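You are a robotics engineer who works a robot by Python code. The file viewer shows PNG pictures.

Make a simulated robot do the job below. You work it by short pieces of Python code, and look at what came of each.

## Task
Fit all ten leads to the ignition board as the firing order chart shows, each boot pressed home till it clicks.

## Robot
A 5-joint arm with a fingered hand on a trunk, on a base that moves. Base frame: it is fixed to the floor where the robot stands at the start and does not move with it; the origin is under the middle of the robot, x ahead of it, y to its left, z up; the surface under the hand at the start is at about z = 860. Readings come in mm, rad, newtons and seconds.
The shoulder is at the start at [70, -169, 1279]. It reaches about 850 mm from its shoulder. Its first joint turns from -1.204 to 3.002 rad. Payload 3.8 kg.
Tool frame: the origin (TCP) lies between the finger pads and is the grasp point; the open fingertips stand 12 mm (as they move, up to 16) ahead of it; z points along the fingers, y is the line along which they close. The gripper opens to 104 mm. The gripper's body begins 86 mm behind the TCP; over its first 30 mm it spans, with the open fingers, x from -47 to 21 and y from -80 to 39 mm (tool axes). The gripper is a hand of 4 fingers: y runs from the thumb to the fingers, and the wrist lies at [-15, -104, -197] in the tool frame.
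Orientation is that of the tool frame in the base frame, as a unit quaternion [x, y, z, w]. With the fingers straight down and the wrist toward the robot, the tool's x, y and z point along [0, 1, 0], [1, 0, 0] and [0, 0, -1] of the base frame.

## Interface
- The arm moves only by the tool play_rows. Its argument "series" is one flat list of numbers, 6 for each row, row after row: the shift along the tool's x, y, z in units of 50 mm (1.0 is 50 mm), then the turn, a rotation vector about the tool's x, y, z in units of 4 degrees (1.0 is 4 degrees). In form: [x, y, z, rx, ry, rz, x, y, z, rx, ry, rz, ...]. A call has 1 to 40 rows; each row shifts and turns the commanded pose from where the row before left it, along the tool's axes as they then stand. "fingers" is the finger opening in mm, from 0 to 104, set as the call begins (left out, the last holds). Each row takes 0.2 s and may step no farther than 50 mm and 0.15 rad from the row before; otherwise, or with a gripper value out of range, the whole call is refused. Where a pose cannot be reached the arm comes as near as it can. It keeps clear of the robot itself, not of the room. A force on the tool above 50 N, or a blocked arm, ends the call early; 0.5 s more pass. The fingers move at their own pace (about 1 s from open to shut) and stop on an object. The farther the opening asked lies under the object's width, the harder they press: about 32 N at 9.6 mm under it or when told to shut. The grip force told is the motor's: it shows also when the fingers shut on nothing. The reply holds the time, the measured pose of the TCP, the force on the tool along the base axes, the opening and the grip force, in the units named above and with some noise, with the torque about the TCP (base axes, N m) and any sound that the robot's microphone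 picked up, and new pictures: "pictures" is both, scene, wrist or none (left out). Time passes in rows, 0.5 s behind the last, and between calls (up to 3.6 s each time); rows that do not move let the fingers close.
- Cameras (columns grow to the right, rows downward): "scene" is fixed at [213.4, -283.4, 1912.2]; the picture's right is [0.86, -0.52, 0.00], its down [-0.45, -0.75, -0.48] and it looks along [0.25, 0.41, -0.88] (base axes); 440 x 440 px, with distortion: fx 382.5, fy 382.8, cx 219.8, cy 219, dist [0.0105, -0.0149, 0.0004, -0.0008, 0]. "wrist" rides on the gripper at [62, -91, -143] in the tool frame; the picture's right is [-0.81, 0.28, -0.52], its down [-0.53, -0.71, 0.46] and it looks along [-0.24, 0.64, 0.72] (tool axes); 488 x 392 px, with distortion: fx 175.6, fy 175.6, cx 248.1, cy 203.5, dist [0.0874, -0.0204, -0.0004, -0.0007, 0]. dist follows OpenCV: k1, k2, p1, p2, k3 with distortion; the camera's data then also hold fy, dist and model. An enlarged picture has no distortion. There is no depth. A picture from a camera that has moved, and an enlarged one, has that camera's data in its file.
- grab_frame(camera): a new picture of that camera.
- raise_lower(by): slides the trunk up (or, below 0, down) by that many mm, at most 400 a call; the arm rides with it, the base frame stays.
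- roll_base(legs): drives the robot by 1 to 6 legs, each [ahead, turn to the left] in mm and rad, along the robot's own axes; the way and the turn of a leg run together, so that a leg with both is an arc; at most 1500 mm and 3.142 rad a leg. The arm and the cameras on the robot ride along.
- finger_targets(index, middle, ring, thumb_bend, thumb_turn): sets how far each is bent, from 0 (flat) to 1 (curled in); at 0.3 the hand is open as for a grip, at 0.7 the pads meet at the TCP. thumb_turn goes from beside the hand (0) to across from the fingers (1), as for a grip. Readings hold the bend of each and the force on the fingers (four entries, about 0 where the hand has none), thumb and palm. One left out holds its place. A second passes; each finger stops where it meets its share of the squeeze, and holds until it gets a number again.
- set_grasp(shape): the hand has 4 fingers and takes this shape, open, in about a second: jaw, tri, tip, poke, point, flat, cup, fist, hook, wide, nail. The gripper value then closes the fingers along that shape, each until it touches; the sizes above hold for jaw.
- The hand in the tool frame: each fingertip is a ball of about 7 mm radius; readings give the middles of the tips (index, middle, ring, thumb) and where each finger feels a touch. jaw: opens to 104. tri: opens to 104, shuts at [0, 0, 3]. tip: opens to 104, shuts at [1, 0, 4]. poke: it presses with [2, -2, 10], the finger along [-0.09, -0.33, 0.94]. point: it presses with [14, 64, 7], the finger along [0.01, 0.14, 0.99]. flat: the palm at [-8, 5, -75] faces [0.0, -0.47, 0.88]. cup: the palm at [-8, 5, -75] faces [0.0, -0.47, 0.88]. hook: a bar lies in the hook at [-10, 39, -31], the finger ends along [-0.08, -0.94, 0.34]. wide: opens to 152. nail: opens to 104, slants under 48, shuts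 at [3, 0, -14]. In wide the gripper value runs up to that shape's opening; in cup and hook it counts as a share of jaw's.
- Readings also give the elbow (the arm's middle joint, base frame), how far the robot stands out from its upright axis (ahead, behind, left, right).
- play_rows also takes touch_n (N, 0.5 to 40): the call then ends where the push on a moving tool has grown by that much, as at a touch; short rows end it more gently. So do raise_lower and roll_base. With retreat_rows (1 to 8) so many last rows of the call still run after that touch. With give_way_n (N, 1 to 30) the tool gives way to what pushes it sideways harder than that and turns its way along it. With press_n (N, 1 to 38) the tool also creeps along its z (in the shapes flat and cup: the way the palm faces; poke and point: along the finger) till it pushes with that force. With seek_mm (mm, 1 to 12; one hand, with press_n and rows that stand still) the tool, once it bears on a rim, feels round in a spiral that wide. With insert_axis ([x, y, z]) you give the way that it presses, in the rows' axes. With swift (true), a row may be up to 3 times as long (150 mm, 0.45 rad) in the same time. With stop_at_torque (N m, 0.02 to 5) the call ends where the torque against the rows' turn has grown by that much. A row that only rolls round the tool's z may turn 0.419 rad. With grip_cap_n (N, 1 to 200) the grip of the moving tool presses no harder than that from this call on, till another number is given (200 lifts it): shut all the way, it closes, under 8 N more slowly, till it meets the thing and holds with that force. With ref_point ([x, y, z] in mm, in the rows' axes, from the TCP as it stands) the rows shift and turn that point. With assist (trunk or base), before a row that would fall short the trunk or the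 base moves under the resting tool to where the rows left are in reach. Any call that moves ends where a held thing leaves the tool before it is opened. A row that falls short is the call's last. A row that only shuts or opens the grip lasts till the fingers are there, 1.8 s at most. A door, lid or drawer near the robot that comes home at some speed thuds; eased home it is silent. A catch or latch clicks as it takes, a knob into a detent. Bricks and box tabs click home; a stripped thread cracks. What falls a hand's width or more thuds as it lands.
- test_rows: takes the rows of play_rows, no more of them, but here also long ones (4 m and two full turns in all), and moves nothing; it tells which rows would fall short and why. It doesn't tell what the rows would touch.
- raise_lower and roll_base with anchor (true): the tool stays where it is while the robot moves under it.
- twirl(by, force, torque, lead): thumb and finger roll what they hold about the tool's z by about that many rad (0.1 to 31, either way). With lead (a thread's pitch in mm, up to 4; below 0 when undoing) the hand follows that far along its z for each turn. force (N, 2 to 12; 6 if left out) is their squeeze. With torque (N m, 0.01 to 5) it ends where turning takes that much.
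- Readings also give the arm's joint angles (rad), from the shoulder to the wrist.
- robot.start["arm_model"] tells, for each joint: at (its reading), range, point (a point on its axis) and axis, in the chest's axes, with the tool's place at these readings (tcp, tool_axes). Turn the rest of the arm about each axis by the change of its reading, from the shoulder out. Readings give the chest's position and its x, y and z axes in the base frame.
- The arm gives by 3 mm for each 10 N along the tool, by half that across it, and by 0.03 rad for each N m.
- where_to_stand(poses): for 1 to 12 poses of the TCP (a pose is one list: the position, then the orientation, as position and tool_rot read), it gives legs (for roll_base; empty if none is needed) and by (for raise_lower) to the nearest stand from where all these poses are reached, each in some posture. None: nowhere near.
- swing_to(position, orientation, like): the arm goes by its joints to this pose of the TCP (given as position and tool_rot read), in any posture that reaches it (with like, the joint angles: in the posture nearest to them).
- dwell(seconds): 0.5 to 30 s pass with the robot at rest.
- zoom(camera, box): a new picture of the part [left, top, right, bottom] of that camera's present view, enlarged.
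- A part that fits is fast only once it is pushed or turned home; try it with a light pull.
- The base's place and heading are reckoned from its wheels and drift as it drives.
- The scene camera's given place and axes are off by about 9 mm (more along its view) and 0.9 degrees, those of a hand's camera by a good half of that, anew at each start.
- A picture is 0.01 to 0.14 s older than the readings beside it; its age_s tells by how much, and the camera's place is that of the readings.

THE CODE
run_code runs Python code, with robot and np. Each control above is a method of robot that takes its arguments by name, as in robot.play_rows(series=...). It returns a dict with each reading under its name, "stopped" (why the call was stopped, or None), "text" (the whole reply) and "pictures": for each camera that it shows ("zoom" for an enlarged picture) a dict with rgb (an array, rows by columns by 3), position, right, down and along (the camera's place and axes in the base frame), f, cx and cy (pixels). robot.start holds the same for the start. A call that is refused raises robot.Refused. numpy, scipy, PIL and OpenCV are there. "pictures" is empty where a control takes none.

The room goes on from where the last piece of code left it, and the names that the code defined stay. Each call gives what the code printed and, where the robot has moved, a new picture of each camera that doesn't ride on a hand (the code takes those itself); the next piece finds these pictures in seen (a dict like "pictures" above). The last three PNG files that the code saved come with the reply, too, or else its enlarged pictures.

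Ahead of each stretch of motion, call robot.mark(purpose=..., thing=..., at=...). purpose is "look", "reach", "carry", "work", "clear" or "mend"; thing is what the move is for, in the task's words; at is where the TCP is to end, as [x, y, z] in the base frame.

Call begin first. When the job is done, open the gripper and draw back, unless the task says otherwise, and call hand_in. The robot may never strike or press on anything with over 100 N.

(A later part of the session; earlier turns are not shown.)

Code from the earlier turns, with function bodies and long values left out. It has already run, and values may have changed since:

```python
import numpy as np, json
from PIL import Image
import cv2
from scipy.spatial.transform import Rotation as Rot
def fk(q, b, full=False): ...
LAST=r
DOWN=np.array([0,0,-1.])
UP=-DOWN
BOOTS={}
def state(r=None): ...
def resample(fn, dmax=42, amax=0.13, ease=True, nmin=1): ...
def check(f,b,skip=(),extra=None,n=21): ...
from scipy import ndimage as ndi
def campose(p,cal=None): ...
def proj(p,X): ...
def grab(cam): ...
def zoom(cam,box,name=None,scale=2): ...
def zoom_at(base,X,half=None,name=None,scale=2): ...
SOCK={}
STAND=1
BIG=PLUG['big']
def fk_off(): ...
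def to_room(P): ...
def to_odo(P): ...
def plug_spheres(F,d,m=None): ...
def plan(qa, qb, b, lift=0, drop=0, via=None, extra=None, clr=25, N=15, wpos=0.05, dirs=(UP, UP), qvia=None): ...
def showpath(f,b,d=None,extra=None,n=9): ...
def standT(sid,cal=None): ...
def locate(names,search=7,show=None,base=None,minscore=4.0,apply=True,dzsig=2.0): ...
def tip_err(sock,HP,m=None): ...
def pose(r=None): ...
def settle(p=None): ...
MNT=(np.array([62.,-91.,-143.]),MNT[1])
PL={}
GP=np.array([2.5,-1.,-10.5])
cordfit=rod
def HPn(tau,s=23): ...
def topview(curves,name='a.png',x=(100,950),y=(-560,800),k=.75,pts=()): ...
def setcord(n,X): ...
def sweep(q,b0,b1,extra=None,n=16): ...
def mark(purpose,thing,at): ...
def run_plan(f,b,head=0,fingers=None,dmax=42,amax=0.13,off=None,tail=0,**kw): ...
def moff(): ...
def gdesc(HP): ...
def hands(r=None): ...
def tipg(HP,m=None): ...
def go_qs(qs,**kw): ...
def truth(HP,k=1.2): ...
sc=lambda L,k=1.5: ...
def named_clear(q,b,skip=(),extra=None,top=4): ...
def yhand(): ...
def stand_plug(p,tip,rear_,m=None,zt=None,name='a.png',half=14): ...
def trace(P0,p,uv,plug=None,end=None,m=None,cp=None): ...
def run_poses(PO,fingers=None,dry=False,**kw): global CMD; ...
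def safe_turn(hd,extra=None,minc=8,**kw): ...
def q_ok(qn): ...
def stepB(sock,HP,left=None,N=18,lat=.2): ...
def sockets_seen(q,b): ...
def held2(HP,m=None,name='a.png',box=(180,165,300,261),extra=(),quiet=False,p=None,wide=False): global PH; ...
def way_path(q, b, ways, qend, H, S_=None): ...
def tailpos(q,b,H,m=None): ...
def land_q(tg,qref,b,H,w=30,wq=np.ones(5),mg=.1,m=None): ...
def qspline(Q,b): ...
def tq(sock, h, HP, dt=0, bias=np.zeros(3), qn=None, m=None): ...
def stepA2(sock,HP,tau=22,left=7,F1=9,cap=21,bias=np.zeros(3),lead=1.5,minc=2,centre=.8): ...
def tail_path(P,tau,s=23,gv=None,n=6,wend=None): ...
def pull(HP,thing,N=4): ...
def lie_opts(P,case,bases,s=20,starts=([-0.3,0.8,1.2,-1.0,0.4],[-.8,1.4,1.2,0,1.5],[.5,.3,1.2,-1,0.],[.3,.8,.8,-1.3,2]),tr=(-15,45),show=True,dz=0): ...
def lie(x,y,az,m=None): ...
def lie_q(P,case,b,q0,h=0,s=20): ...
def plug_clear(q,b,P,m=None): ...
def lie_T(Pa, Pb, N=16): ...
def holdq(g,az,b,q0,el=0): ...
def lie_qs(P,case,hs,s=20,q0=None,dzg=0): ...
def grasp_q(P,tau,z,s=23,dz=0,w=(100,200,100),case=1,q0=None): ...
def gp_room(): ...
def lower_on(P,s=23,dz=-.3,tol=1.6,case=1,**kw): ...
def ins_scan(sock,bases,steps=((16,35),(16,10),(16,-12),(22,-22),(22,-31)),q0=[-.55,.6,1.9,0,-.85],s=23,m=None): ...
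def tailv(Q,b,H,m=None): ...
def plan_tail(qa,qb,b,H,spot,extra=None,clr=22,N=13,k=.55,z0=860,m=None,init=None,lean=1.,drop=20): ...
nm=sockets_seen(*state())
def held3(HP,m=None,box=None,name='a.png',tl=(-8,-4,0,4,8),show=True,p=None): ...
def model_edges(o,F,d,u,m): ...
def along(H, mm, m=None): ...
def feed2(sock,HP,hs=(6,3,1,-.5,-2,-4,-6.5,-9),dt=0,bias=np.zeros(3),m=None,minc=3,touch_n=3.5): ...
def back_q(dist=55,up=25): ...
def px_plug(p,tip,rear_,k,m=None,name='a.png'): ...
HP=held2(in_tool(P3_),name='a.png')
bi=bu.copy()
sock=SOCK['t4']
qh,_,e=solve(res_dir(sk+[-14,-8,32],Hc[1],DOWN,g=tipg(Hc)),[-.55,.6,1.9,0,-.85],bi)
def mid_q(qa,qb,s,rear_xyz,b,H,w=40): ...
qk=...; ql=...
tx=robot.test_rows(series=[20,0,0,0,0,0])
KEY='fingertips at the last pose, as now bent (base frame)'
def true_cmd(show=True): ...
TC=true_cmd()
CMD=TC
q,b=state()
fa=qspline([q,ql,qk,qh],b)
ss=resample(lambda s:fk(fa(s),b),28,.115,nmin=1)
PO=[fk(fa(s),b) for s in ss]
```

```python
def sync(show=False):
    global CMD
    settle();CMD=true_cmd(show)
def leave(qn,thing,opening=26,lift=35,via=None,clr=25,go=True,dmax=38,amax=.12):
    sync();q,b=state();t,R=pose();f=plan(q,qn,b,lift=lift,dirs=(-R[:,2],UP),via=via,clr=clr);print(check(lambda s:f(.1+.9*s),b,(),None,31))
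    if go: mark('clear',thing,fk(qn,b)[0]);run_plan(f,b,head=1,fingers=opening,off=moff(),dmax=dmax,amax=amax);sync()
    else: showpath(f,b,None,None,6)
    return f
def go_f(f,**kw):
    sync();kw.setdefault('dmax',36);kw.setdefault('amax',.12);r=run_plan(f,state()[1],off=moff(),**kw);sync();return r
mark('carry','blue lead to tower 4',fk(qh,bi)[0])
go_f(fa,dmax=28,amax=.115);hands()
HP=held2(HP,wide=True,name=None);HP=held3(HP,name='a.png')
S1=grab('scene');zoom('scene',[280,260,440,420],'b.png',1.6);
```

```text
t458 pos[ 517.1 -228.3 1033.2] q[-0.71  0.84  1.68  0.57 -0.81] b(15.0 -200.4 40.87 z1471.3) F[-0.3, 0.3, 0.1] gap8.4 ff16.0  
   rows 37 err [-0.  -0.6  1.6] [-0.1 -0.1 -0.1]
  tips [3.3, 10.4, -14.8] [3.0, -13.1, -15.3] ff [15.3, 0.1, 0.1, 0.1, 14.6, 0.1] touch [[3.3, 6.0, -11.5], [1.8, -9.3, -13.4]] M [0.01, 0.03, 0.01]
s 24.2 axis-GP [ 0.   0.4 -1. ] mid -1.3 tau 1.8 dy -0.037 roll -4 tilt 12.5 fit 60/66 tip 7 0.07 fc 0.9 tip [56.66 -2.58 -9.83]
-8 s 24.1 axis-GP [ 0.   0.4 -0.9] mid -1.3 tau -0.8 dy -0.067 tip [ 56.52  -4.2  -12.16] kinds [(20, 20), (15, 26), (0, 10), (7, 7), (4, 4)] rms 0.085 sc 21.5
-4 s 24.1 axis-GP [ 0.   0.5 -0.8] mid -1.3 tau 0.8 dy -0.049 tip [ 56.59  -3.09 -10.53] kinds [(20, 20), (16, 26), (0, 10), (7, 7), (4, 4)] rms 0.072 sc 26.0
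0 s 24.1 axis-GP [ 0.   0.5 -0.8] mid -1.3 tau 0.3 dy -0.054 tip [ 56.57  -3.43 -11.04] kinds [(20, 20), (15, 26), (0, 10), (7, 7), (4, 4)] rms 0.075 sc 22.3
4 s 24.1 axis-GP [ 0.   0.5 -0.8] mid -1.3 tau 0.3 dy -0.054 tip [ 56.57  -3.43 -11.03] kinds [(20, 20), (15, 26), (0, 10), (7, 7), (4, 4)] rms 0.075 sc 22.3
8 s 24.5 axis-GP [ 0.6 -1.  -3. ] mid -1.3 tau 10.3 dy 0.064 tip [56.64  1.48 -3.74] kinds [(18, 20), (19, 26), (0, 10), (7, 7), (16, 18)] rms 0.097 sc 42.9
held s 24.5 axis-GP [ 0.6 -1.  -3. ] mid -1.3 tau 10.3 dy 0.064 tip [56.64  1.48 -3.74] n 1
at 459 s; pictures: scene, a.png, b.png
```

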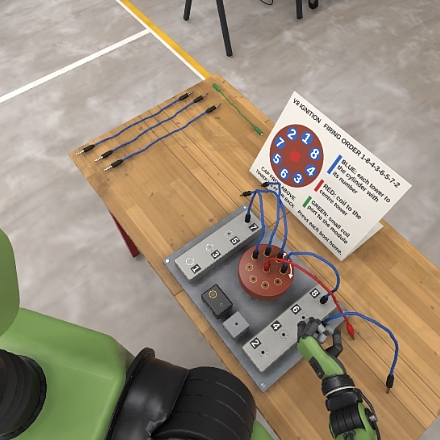

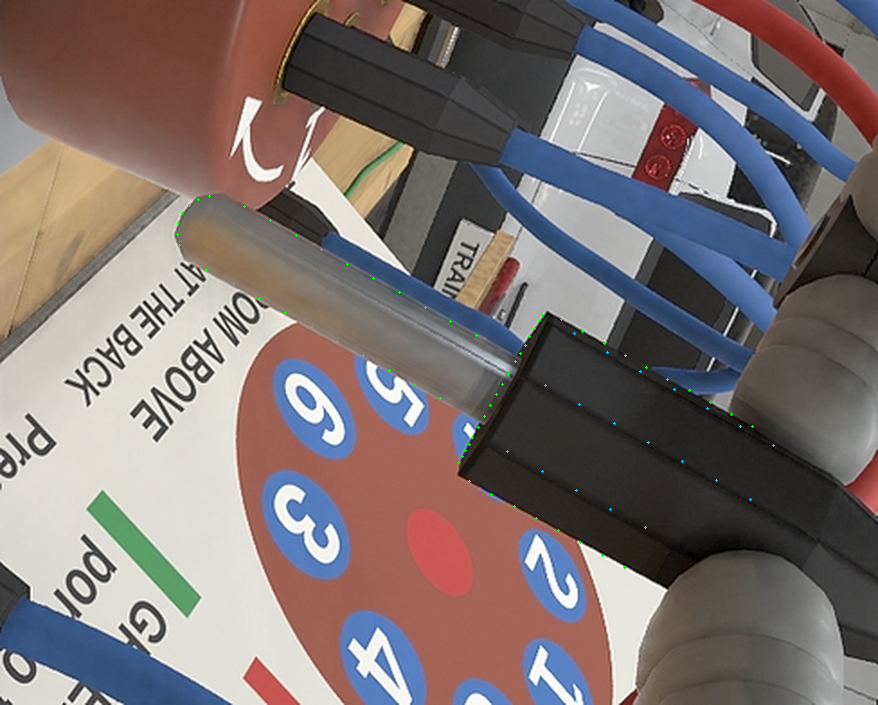

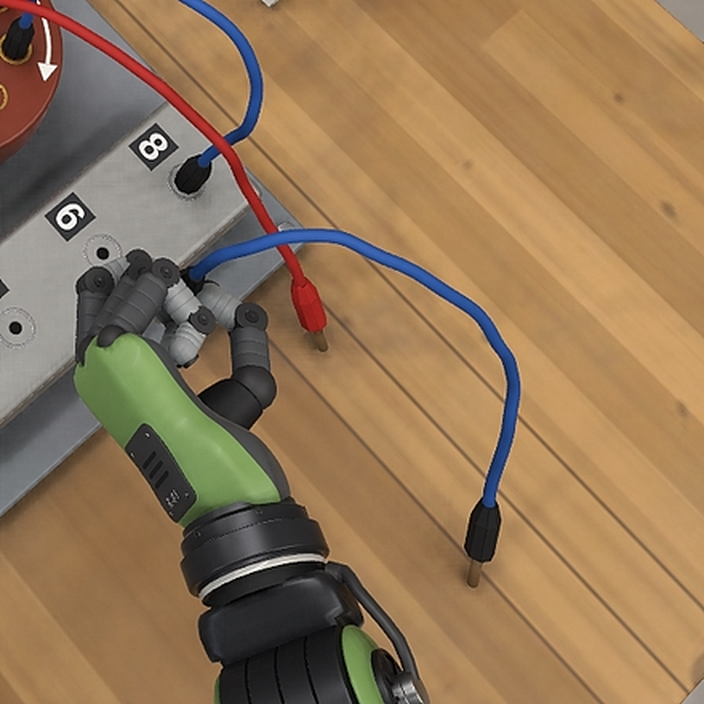

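```python
def face_open(H,m=None,name='b.png',p=None):
    m=m or BIG;t,R=settle();B,o=standT(STAND);t=B@t+o;R=B@R;F,d,u=R@H[0]+t,R@H[1],R@H[2]
    p=p or zoom_at(grab('wrist'),F,41);O=campose(p)[0];v=(O-F)/np.linalg.norm(O-F);n=np.cross(d,v);n/=np.linalg.norm(n);e=np.cross(v,n);e*=np.sign(e@d)
    Ss=np.arange(-5,5.01,.05);Ws=np.arange(-m['rc']-1,m['rc']+1.01,.25);X=F+Ss[None,:,None]*e+Ws[:,None,None]*n;uv=proj(p,X.reshape(-1,3))
    I=np.stack([ndi.map_coordinates(p['rgb'][...,c].astype(float),[uv[:,1],uv[:,0]],order=3).reshape(len(Ws),len(Ss)) for c in range(3)],-1)
    col=np.median(I[np.abs(Ws)<5][:,Ss<-3].reshape(-1,3),0)
    if m.get('col') is None: D=I.mean(-1)
    else: c_=col/np.linalg.norm(col);D=np.linalg.norm(I-(I@c_)[...,None]*c_,axis=-1)*2+np.maximum(I@c_-np.linalg.norm(col),0)*.5
    base=np.median(D[np.abs(Ws)<5][:,Ss<-3]);ed=[]
    for w,row in zip(Ws,D):
        if not(abs(w)<m['rp']-.7 or m['rp']+.6<abs(w)<m['rc']-1.2): continue
        i=np.where(row>base+16)[0];i=i[Ss[i]>-4]
        if not len(i): continue
        g=ndi.gaussian_filter1d(row,2,order=1);a,b_=max(i[0]-6,1),min(i[0]+8,len(Ss)-1);j=a+g[a:b_].argmax()
        if g[j]>1.2 and 0<j<len(Ss)-1: ed.append((w,Ss[j]+.05*np.clip((g[j+1]-g[j-1])/(2*(2*g[j]-g[j+1]-g[j-1])+1e-9),-1,1)))
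    ed=np.array(ed);an=np.radians(22.5+45*np.arange(9));rad=(np.outer(np.cos(an),u)+np.outer(np.sin(an),np.cross(d,u)))*m['rc'];vv=np.cross(n,d);vv*=np.sign(vv@v);pw,pd=rad@n,rad@vv
    def depth(w,sg):
        c=[pd[k]+(pd[k+1]-pd[k])*(w-pw[k])/(pw[k+1]-pw[k]) for k in range(8) if min(pw[k],pw[k+1])<=w<=max(pw[k],pw[k+1])];return (max(c) if sg>0 else min(c)) if c else 0
    near=np.array([depth(w,1) for w in ed[:,0]]);far=np.array([depth(w,-1) for w in ed[:,0]]);pin=np.abs(ed[:,0])<m['rp'];best=[]
    for al in np.arange(-12,25,.2):
        sa=np.sin(np.radians(al));mod=-sa*(near if al<0 else np.where(pin,np.sqrt(np.maximum(m['rp']**2-ed[:,0]**2,0)),far));r=ed[:,1]-mod
        c=np.polyfit(ed[:,0],r,1);r=r-np.polyval(c,ed[:,0]);k=np.abs(r)<max(.15,np.percentile(np.abs(r),75));c2=np.polyfit(ed[k,0],r[k],1);r=r-np.polyval(c2,ed[:,0]);best.append((np.minimum(r*r,.04).mean(),al,c[1]+c2[1]))
    e2,al,ds=min(best);a0=np.degrees(np.arcsin(v@d));print('face opens %.1f (model %.1f) shift %.2f rms %.3f n %d'%(al,a0,ds,np.sqrt(e2),len(ed)))
    if name:
        im=cv2.resize((255*(np.clip(I,0,255)/255)**.6).astype(np.uint8),None,fx=2.5,fy=12.5,interpolation=cv2.INTER_CUBIC)
        for w,s in ed: cv2.circle(im,(int(((s+5)/.05+.5)*2.5),int(((w-Ws[0])/.25+.5)*12.5)),2,(0,255,0),-1)
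        Image.fromarray(im).save(name)
    return al,a0,ds
face_open(HP)
```

```text
face opens -3.2 (model -0.8) shift -0.21 rms 0.080 n 45
at 459 s; pictures: b.png
```

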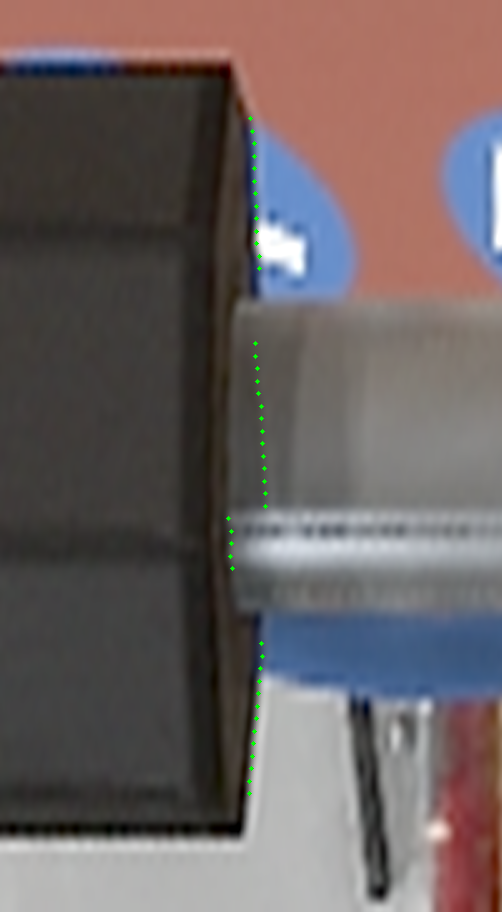

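```python
def set_open(H,al,m=None):
    # turn the held plug about the pinch, in the plane of sight, so that its face opens by al degrees; the tip stays on its line of sight
    m=m or BIG;F,d,u=H;O=MNT[0]
    for i in range(4):
        v=(O-F)/np.linalg.norm(O-F);a0=np.degrees(np.arcsin(v@d));tp=F+m['pin']*d;s=(F-GP)@d;ft=np.array(LAST['fingertips']);c=F-d*s
        ax=np.cross(d,v);ax/=np.linalg.norm(ax);Rr=Rot.from_rotvec(ax*np.radians(al-a0));d=Rr.apply(d);u=Rr.apply(u);F=c+d*s
        t2=F+m['pin']*d;r0=(tp-O)/np.linalg.norm(tp-O);F=F+d*((O+r0*((t2-O)@r0)-t2)@d)
    H=(F,d,u);print(gdesc(H),'tip',F+m['pin']*d);return H
HP=set_open(HP,3.8);EX=plug_spheres(HP[0],HP[1]);q,b=state()
ins_scan(SOCK['t4'],[(b[0],b[1],hd,b[3]) for hd in (56,57.5,59)],steps=((6,30),(6,10),(6,-6),(13,-13),(22,-22),(22,-31)),s=24);
b_=b.copy();b_[2]=np.radians(57.5);print(sweep(q,b,b_,EX,25),to_room(fk(q,b_)[0]+fk(q,b_)[1]@tipg(HP))-sock)
safe_turn(57.3,EX);hands();sync()
nm=sockets_seen(*state());print(nm);locate([n for n in nm if n[0]=='t'],search=9,show='a.png');print(tip_err(sock,truth(HP)))
face_open(HP);S1=grab('scene');zoom('scene',[240,220,400,380],'c.png',1.6);
```

```text
s 24.4 axis-GP [ 0.5 -1.  -3. ] mid -1.3 tau 8.5 dy 0.043 tip [56.7   0.36 -5.43]
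xy [  15. -200.] hd 56 z 1471 [-0.56  0.56  1.66  0.2  -0.84] zaz [41, 37, 34, 32, 27, 26] [15, 17, 9, 10, 7, 7] ('tip', 'boottc') sv67
xy [  15. -200.] hd 58 z 1471 [-0.59  0.6   1.64  0.26 -0.82] zaz [45, 41, 38, 36, 31, 30] [16, 19, 10, 12, 10, 9] ('tip', 'boottc') sv67
xy [  15. -200.] hd 59 z 1471 [-0.61  0.64  1.62  0.32 -0.79] zaz [49, 44, 41, 39, 35, 33] [17, 20, 11, 15, 12, 11] ('cam', 'bankR') sv67
((27.7, 'tip', 'cordred'), np.float64(0.83)) [-20.02 -17.94  29.24]
turn (29, 'plug', 'cap') (27.8, 'tip', 'cordred')
t460 pos[ 504.8  -86.4 1032. ] q[-0.72  0.84  1.68  0.57 -0.81] b(14.9 -200.9 57.36 z1471.3) F[0.5, -0.1, 0.7] gap8.4 ff15.9  
  tips [3.2, 10.6, -13.7] [3.0, -13.1, -15.3] ff [15.0, 0.0, 0.0, 0.0, 14.9, 0.0] touch [[2.8, 6.1, -11.3], [1.8, -8.8, -13.5]] M [0.01, 0.03, -0.01]
['c4', 'c6', 'gc', 'gm']
Traceback (most recent call last):
  File "code297", line 13, in <module>
    nm=sockets_seen(*state());print(nm);locate([n for n in nm if n[0]=='t'],search=9,show='a.png');print(tip_err(sock,truth(HP)))
                                        ~~~~~~^^^^^^^^^^^^^^^^^^^^^^^^^^^^^^^^^^^^^^^^^^^^^^^^^^^^
  File "code66", line 15, in locate
    x=least_squares(f,np.zeros(4),loss='soft_l1').x;e=np.linalg.norm(f(x,True),axis=1)
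                                                      ~~~~~~~~~~~~~~^^^^^^^^^^^^^^^^^^
numpy.exceptions.AxisError: axis 1 is out of bounds for array of dimension 1
at 461 s; pictures: scene
```

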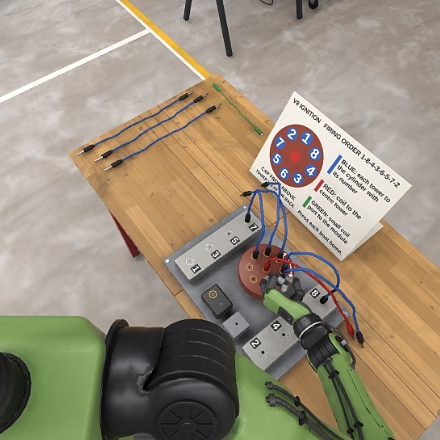

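```python
locate(['t4','t3','t6','c4','c6','gm'],search=9,show='a.png');print(tip_err(sock,truth(HP)))
face_open(HP);S1=grab('scene');zoom('scene',[240,220,400,380],'c.png',1.6);
```

```text
locate: shift [1.3  0.16 1.64] turn -0.09 {'t4': 0.04, 't3': 0.04, 't6': 0.07, 'gm': 0.04}
[-18.53 -18.59  31.75]
face opens -1.0 (model 1.4) shift -0.09 rms 0.075 n 29
at 463 s; pictures: a.png, b.png, c.png
```

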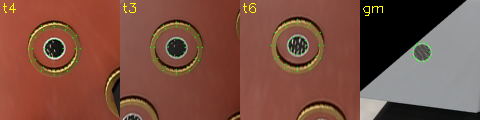

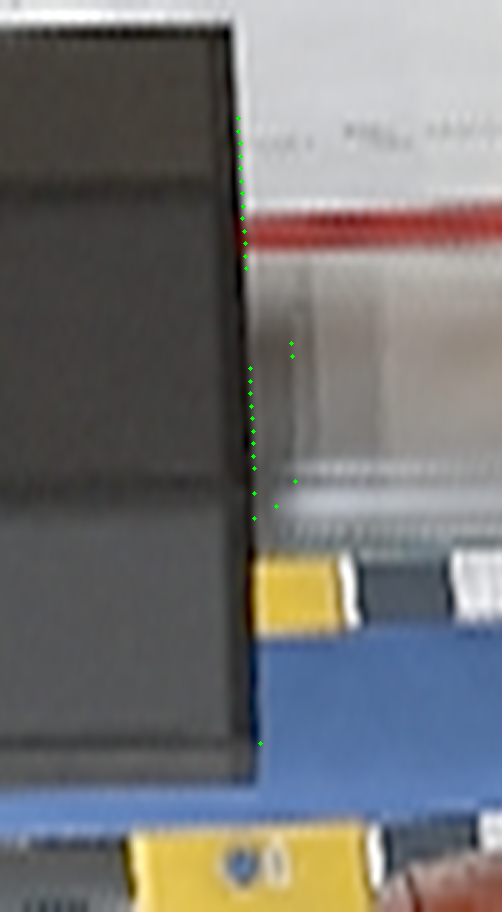

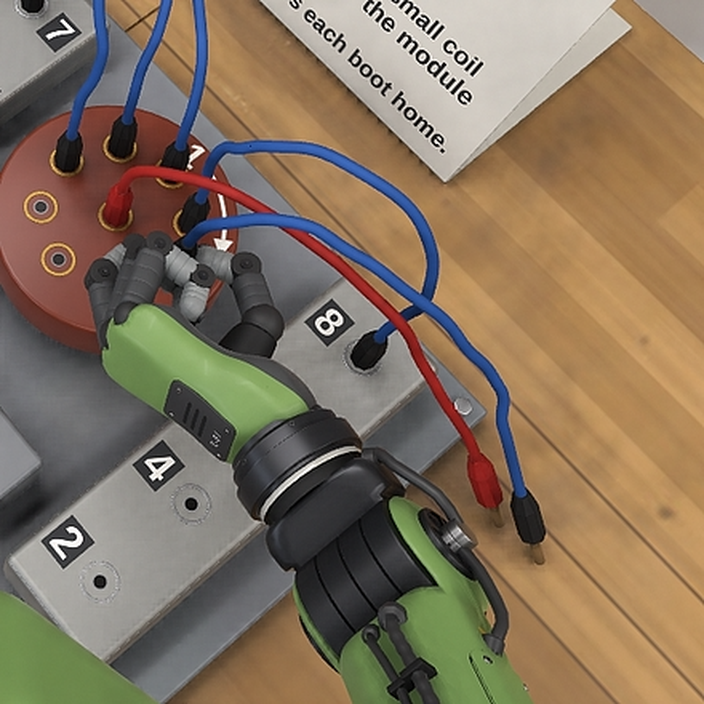

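```python
w=grab('wrist');t,R=settle();B_,o_=standT(STAND);CAMT=R.T@(to_odo(campose(w)[0])-t);print(CAMT,MNT[0])
def set_open(H,al,m=None):
    m=m or BIG;F,d,u=H;O=CAMT
    for i in range(4):
        v=(O-F)/np.linalg.norm(O-F);a0=np.degrees(np.arcsin(v@d));tp=F+m['pin']*d;s=(F-GP)@d;c=F-d*s
        ax=np.cross(d,v);ax/=np.linalg.norm(ax);Rr=Rot.from_rotvec(ax*np.radians(al-a0));d=Rr.apply(d);u=Rr.apply(u);F=c+d*s
        t2=F+m['pin']*d;r0=(tp-O)/np.linalg.norm(tp-O);F=F+d*((O+r0*((t2-O)@r0)-t2)@d)
    H=(F,d,u);print(gdesc(H),'tip',F+m['pin']*d);return H
H3=held3(HP,tl=(-2,2,5));print(face_open(H3))
```

```text
[  54.14  -88.98 -138.73] [  62.  -91. -143.]
-2 s 23.8 axis-GP [-0.1 -0.2 -0.9] mid -1.2 tau -2.7 dy -0.075 tip [ 55.99  -5.28 -13.87] kinds [(11, 20), (13, 26), (0, 10), (3, 7), (2, 4)] rms 0.124 sc -13.9
2 s 24.1 axis-GP [ 0.3 -0.1 -1.4] mid -1.2 tau 11.7 dy 0.042 tip [55.73  1.14 -0.9 ] kinds [(19, 20), (15, 26), (0, 10), (6, 7), (19, 19)] rms 0.091 sc 40.9
5 s 24.1 axis-GP [ 0.3 -0.1 -1.3] mid -1.2 tau 11.7 dy 0.041 tip [55.72  1.14 -0.86] kinds [(19, 20), (15, 26), (0, 10), (7, 7), (19, 19)] rms 0.091 sc 44.3
held s 24.1 axis-GP [ 0.3 -0.1 -1.3] mid -1.2 tau 11.7 dy 0.042 tip [55.72  1.14 -0.88] n 2
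face opens -1.0 (model -1.1) shift 0.03 rms 0.078 n 33
(np.float64(-1.000000000000039), np.float64(-1.1495840128269956), np.float64(0.027138187188069235))
at 463 s; pictures: a.png, b.png
```

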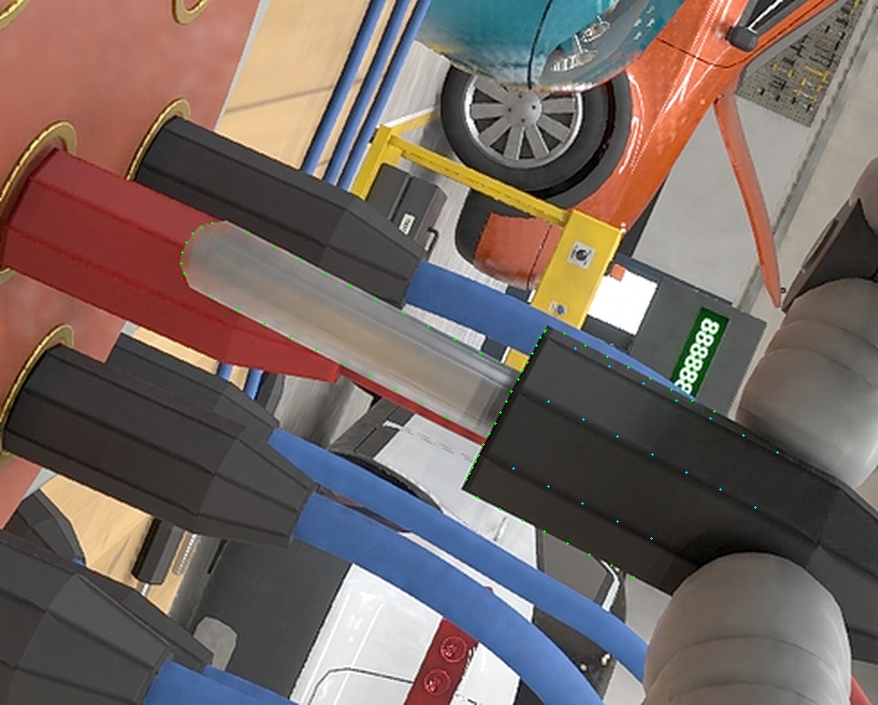

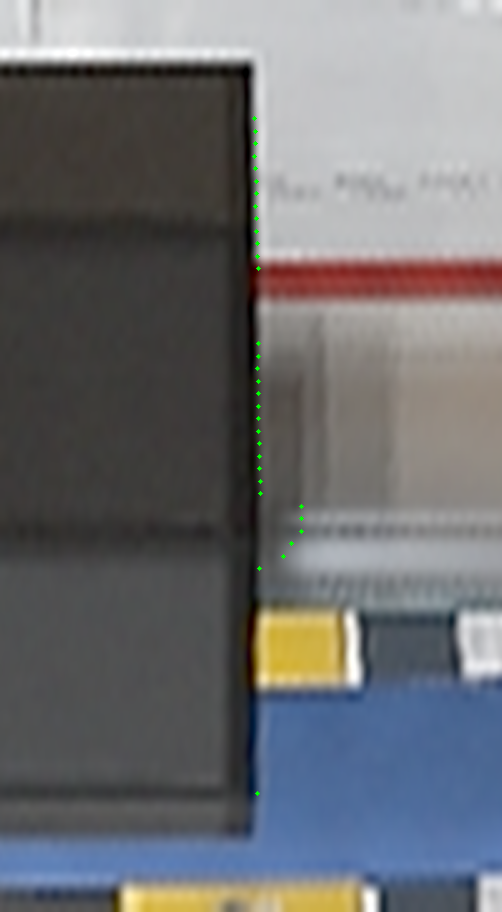

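```python
def over2(sock,HP,names,m=None,h=9,thing='',mid=(-3,-2,0),dt=0):
    sync();q,b=state();H=truth(HP);e=tip_err(sock,H,m);h1=max(h+8,min(e[2],h+14));q1=tq(sock,h1,H,dt,e*[.25,.25,0],m=m);q2=tq(sock,h,H,dt,qn=q1,m=m);print([named_clear(x,b,(),None,2) for x in(q1,q2)])
    f=qspline([q,q1,q2],b);qs=[f(s) for s in resample(lambda s:fk(f(s),b),13,.05,nmin=3)]
    mark('carry',thing,fk(q2,b)[0]);go_qs(qs+[q2]);hands();settle()
    H3=held3(HP,m,tl=(-3,0,3),show=False);face_open(H3,m);locate(names,dzsig=.6);print('tip-socket',tip_err(sock,truth(H3),m),'with the former fit',tip_err(sock,truth(HP),m));return H3
HP=over2(sock,H3,['t4','t3','t6'],thing='blue lead into tower 4')
```

```text
[[(23, 'tip', 'cordred'), (34, 'tip', 'cordL8')], [(18, 'tip', 'cordred'), (20, 'tip', 'boottc')]]
t464 pos[ 517.9  -72.6 1010.1] q[-0.62  0.68  1.64  0.46 -0.94] b(15.0 -200.2 57.33 z1471.3) F[-0.3, -0.3, 0.0] gap8.5 ff16.2  
   rows 6 err [-0.6 -1.3 -0.3] [ 0.1 -0.1 -0.1]
  tips [3.2, 10.6, -13.7] [3.0, -13.1, -15.3] ff [16.4, 0.0, 0.0, 0.0, 15.7, 0.0] touch [[2.3, 5.4, -12.2], [2.3, -9.0, -14.2]] M [0.01, -0.01, -0.01]
held s 24.1 axis-GP [ 0.2 -0.  -1.2] mid -1.2 tau 12.1 dy 0.039 tip [55.62  1.13 -0.28] n 3
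face opens -1.2 (model -1.5) shift 0.04 rms 0.037 n 33
locate: shift [-1.17  1.24 -0.88] turn 0.06 {'t4': 0.04, 't3': 0.06, 't6': 0.02}
tip-socket [0.17 0.29 8.96] with the former fit [-0.29 -0.1   8.98]
at 464 s; pictures: scene, a.png, b.png
```

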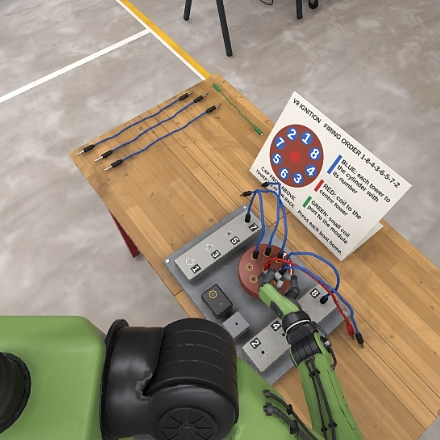

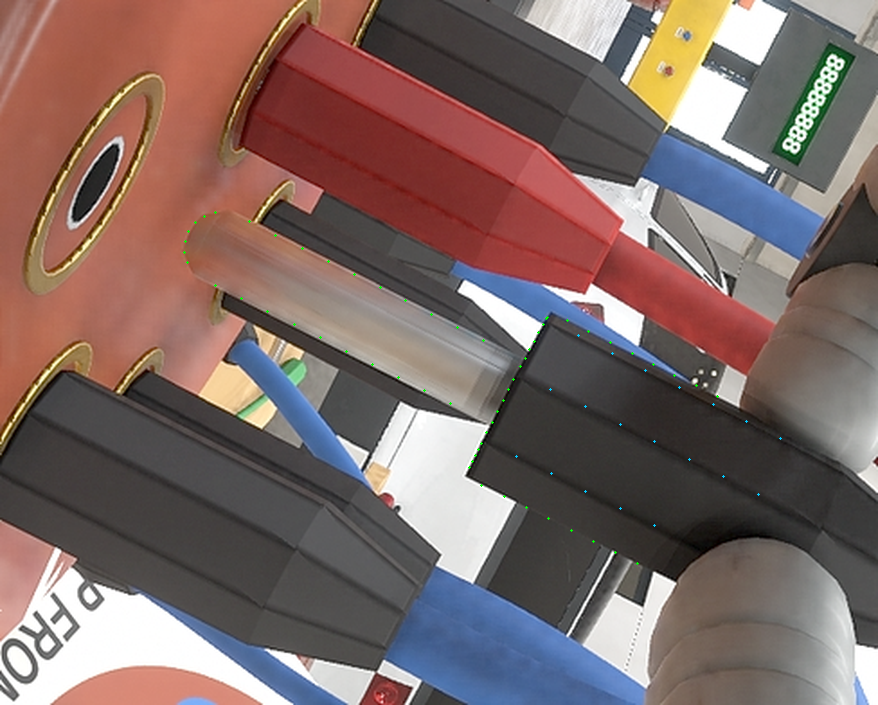

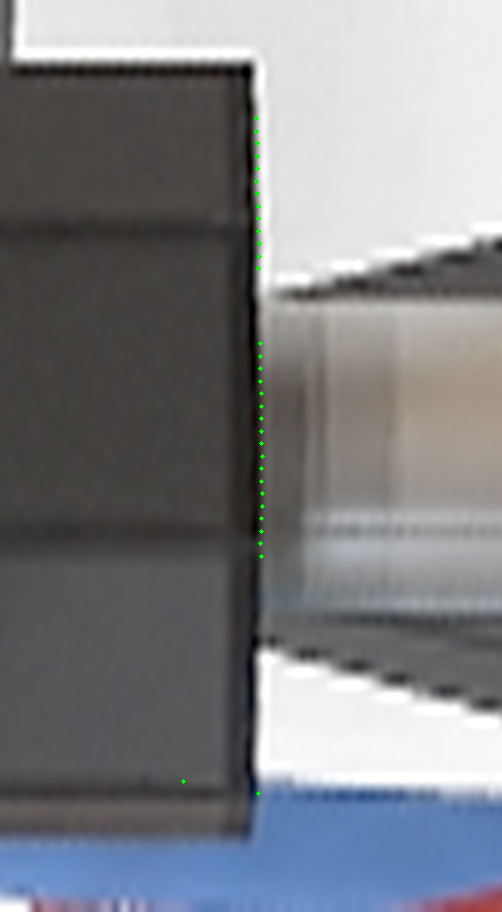

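```python
sync(True);mark('work','blue lead into tower 4',to_odo(sock)+[8,5,24]);r=feed2(sock,HP)
```

```text
cmd-pose [-0.8  2.4 -0.9] [-0.18  0.13 -0.16]
clear (20, 'finger', 'boottc')
t466 pos[519.3 -72.1 992.5] q[-0.59  0.62  1.6   0.44 -0.96] b(14.8 -200.1 57.34 z1471.3) F[0.2, 0.6, -0.3] gap8.5 ff16.1  
   rows 8 err [ 0.3 -0.1  0.3] [-0.   0.2  0.1]
  tips [3.2, 10.6, -13.7] [3.0, -13.1, -15.3] ff [16.4, 0.1, 0.1, 0.0, 15.1, 0.0] touch [[2.9, 6.4, -12.3], [2.3, -9.4, -14.8]] M [0.05, -0.02, -0.01]
tip-socket [-0.25  0.59 -8.09]
at 466 s; pictures: scene, a.png
```

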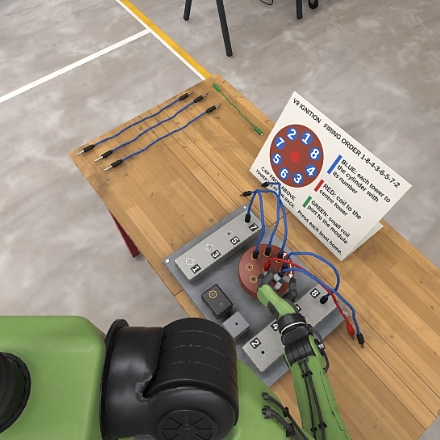

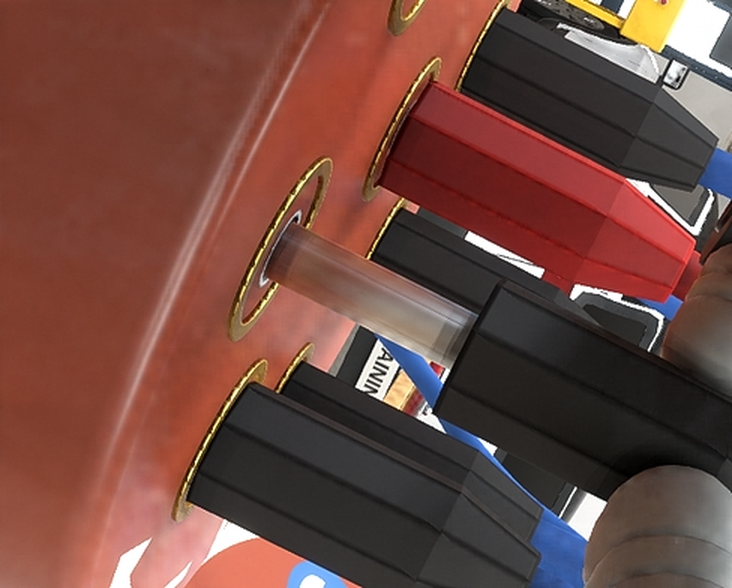

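```python
r=stepA2(sock,HP,tau=22,centre=.8,bias=-1.5*yhand(),left=8)
H2=held2(HPn(22,22),wide=True,box=(165,155,285,251),name='a.png');print(named_clear(*state(),(),None,4))
```

```text
gh [ 0.11  0.69 46.01] clear [(20, 'finger', 'boottc'), (19, 'finger', 'boottc'), (19, 'finger', 'boottc'), (17, 'finger', 'boottc'), (17, 'finger', 'boottc'), (16, 'finger', 'cap')]
t468 pos[520.2 -72.7 976.1] q[-0.59  0.61  1.67  0.23 -0.84] b(12.6 -200.6 57.34 z1472.8) F[-1.2, 3.0, 12.5] gap9.2 ff20.9  ['mean force: [-0.61, 2.73, 11.72]']
   rows 8 err [-1.6  4.1  3.8] [-0.3 -0.2  0.3]
  tips [3.0, 10.1, -14.5] [1.5, -13.9, -15.2] ff [21.6, 0.0, 0.1, 0.1, 18.5, 0.0] touch [[3.7, 6.8, -11.6], [0.7, -9.2, -14.0]] M [0.09, 0.12, -0.04]
  grip pt [-0.86  1.14 31.71] s 24.1
  moment at pin [ 0.08 -0.01] shift [-0.1 -0.9]
s 22.9 axis-GP [ 0.  -1.1 -0.4] mid -1.9 tau 13.8 dy -0.049 roll -6 tilt 9.0 fit 55/72 tip 3 0.10 fc 1.0 tip [53.83 -4.74  1.74]
[(9, 'tip', 'boottc'), (16, 'tip', 'cordred'), (21, 'tip', 'cap'), (27, 'tip', 'boott8')]
at 468 s; pictures: scene, a.png
```

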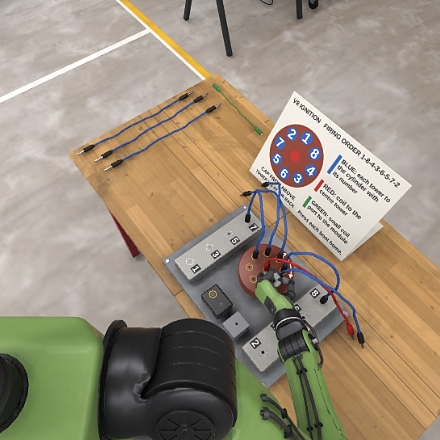

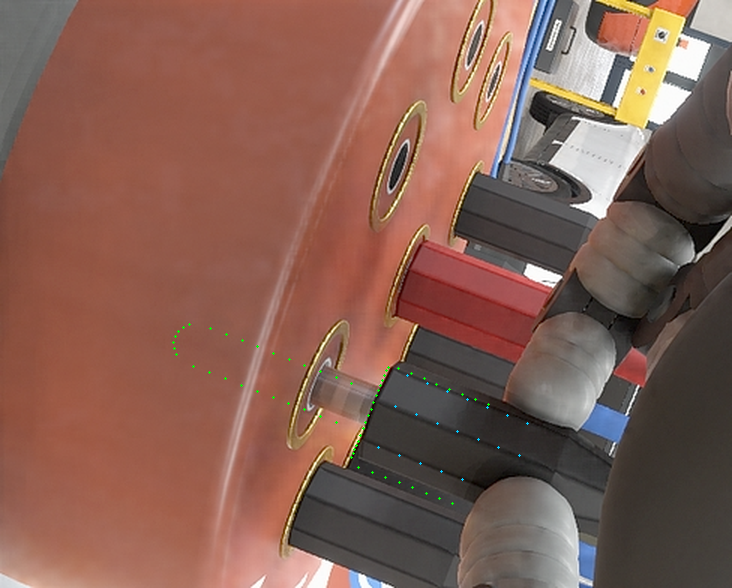

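```python
HP=HPn(22,22.3);r=stepB(sock,HP,left=8.5,N=18)
zoom_at(grab('wrist'),sock+[0,0,10],41,'a.png',1.5);
```

```text
moment at pin [ 0.08 -0.01] shift [-0.1 -0.9]
clear (14, 'finger', 'cap')
t469 pos[520.8 -73.9 965.9] q[-0.58  0.58  1.64  0.23 -0.86] b(12.5 -200.1 57.34 z1472.7) F[-1.7, 5.5, 11.9] gap9.2 ff21.4  ['mean force: [-1.56, 5.1, 12.37]', 'heard: snap']
   rows 8 err [-1.6  5.1  5.1] [-0.4 -0.4  0.4]
  tips [3.1, 11.9, -14.2] [1.5, -13.9, -15.2] ff [22.1, 0.0, 0.0, 0.1, 16.2, 0.0] touch [[3.4, 7.5, -12.7], [0.6, -9.6, -14.2]] M [0.05, 0.17, -0.08]
  grip pt [ 1.3   0.33 20.98] s 22.4
  moment at pin [-0.01  0.  ] shift [0.  0.1]
at 469 s; pictures: scene, a.png
```

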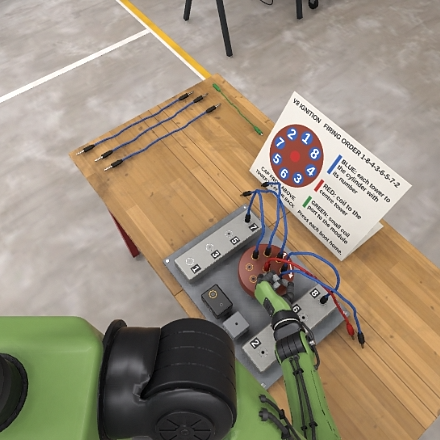

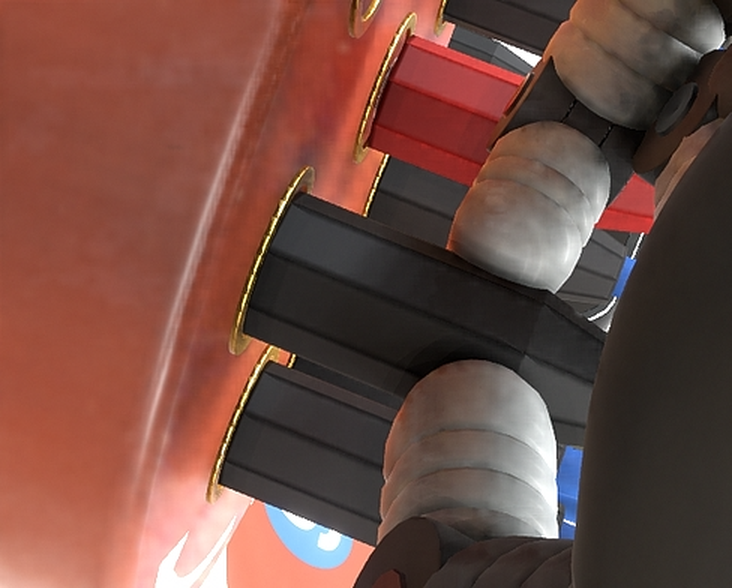

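```python
r=pull(HP,'tower 4 boot');BOOTS['t4']=SOCK['t4']
zoom_at(grab('wrist'),sock+[0,0,10],41,'a.png',1.2)
S1=grab('scene');pb=zoom('scene',[260,235,380,355],'b.png',2)
```

```text
t471 pos[519.8 -74.6 967.6] q[-0.58  0.58  1.65  0.22 -0.86] b(14.9 -199.7 57.33 z1472.4) F[-0.6, 2.7, 0.3] gap8.5 ff20.7  ['mean force: [-0.51, 3.35, 0.1]']
   rows 6 err [-0.8  0.3  0.3] [-0.   0.2  0.3]
t472 pos[520.2 -73.3 968.4] q[-0.58  0.58  1.66  0.21 -0.86] b(15.4 -200.0 57.33 z1472.4) F[-1.5, 1.3, -5.0] gap8.4 ff21.1  ['mean force: [-0.89, 1.06, -4.0]']
   rows 4 err [ 0.2 -0.5 -1.1] [0.  0.2 0.1]
moved [-1.49  0.37  1.93]
at 472 s; pictures: scene, a.png, b.png
```

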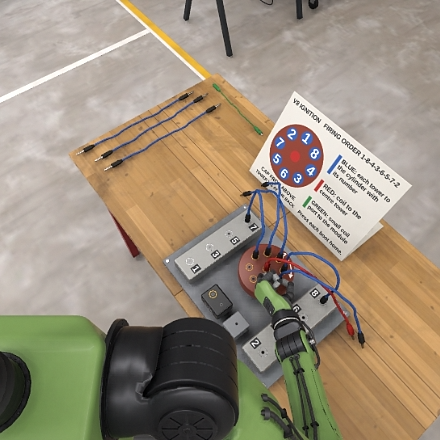

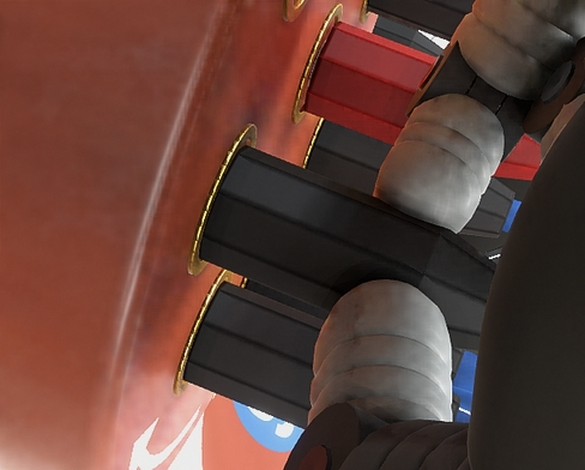

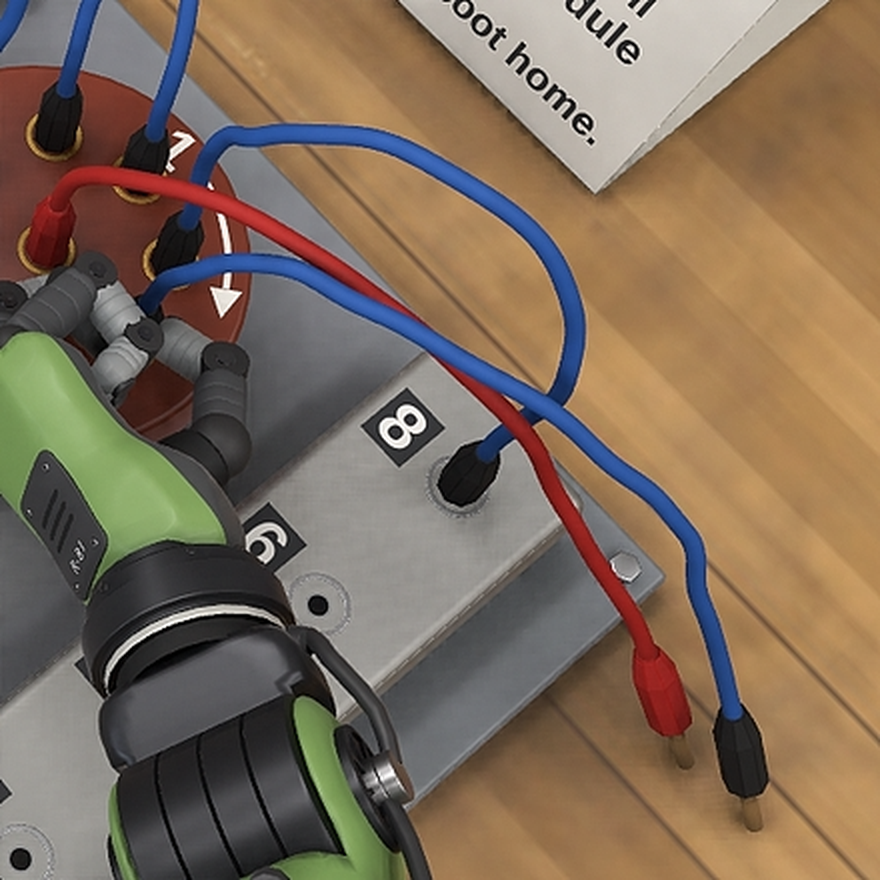

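```python
Pb7=stand_plug(pb,sc([753,823],2),sc([733,714],2),name='a.png');PL['b7T']=Pb7
uv=sc([[150,305],[170,275],[250,262],[330,285],[420,335],[500,382],[570,425],[650,492],[692,550],[705,610],[733,712]],2)
X4,T4=trace(SOCK['t4']+[0,0,40],pb,uv,plug=Pb7);setcord('b7',X4)
def twisted(Pa,Pb_,tw,X0=None,N=24,g=.8,L=355,ell=150,steps=12):
    # both ends upright; tw: twist in degrees put into a plane arch
    from scipy.optimize import minimize as mz
    X,T=cordfit(Pa,UP,ell,300,L=L,N=N,end=(Pb_,DOWN));T=T[:N].copy();ds=L/N;EI=ell**3;e=(Pb_-Pa)*[1,1,0];e/=np.linalg.norm(e);n0=np.cross(UP,e)
    def hol(T):
        A=np.vstack([UP,T,DOWN]);u=n0.copy()
        for a,b_ in zip(A[:-1],A[1:]): u=u-(u@b_)/(1+a@b_)*(a+b_)
        return np.arctan2(np.cross(n0,u)@DOWN,n0@u)
    h0=0
    for th in np.linspace(0,np.radians(tw),steps+1)[1:]:
        def f(x):
            V=x.reshape(-1,3);nv=np.linalg.norm(V,axis=1)[:,None];T=V/nv;A=np.vstack([UP,T,DOWN]);D=np.diff(A,axis=0);kk=np.full(N+1,EI/ds);kk[[0,-1]]*=2;X=Pa+np.cumsum(T*ds,0);r=X[-1]-Pb_
            h=h0+(hol(T)-h0+np.pi)%(2*np.pi)-np.pi;tq_=g*EI/L*(th-h);E=.5*(kk*(D*D).sum(1)).sum()+ds*(X[:,2]-900).sum()+150*r@r+.5*tq_*(th-h)
            gT=kk[:-1,None]*D[:-1]-kk[1:,None]*D[1:];gX=np.zeros_like(X);gX[:,2]=ds;gX[-1]+=300*r;gT+=np.cumsum(gX[::-1],0)[::-1]*ds
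            kb=2*np.cross(A[:-1],A[1:])/(1+(A[:-1]*A[1:]).sum(1))[:,None];gT+=SG*tq_*(kb[:-1]+kb[1:])/2
            return E/1e4,((gT-T*(gT*T).sum(1)[:,None])/nv).ravel()/1e4
        r=mz(f,T.ravel(),jac=True,method='L-BFGS-B',options=dict(maxiter=800,maxcor=40));T=r.x.reshape(-1,3);T/=np.linalg.norm(T,axis=1)[:,None];h0=h0+(hol(T)-h0+np.pi)%(2*np.pi)-np.pi
    X=np.vstack([Pa,Pa+np.cumsum(T*ds,0)]);M=2*EI/ds*np.cross(T[-1],DOWN)*4e-7
    print('twist',tw,'writhe %.0f'%np.degrees(h0),'top %.0f'%X[:,2].max(),'side',((X-Pa)@n0).min().round(),((X-Pa)@n0).max().round(),'end moment',M.round(3),'torque %.3f'%(g*EI/L*(th-h0)*4e-7),'E %.1f'%r.fun);return X
cur=[]
for SG in (1,-1):
    X=twisted(SOCK['c3']+[0,0,40],SOCK['t3']+[0,0,40],340);cur.append((X,(255,0,0) if SG>0 else (0,0,255)))
topview(cur,'b.png',x=(250,750),y=(-350,350),k=1.2)
```

```text
face [ 629.41 -295.94  885.74] az -84.7 el -58.1 fit 83/105 0.09
top 1067 rms 1.3
twist 340 writhe 6 top 1101 side -2.0 16.0 end moment [0.01 0.   0.  ] torque 0.018 E 23.7
twist 340 writhe -0 top 1100 side -0.0 0.0 end moment [0.01 0.   0.  ] torque 0.018 E 23.9
at 472 s; pictures: a.png, b.png
```

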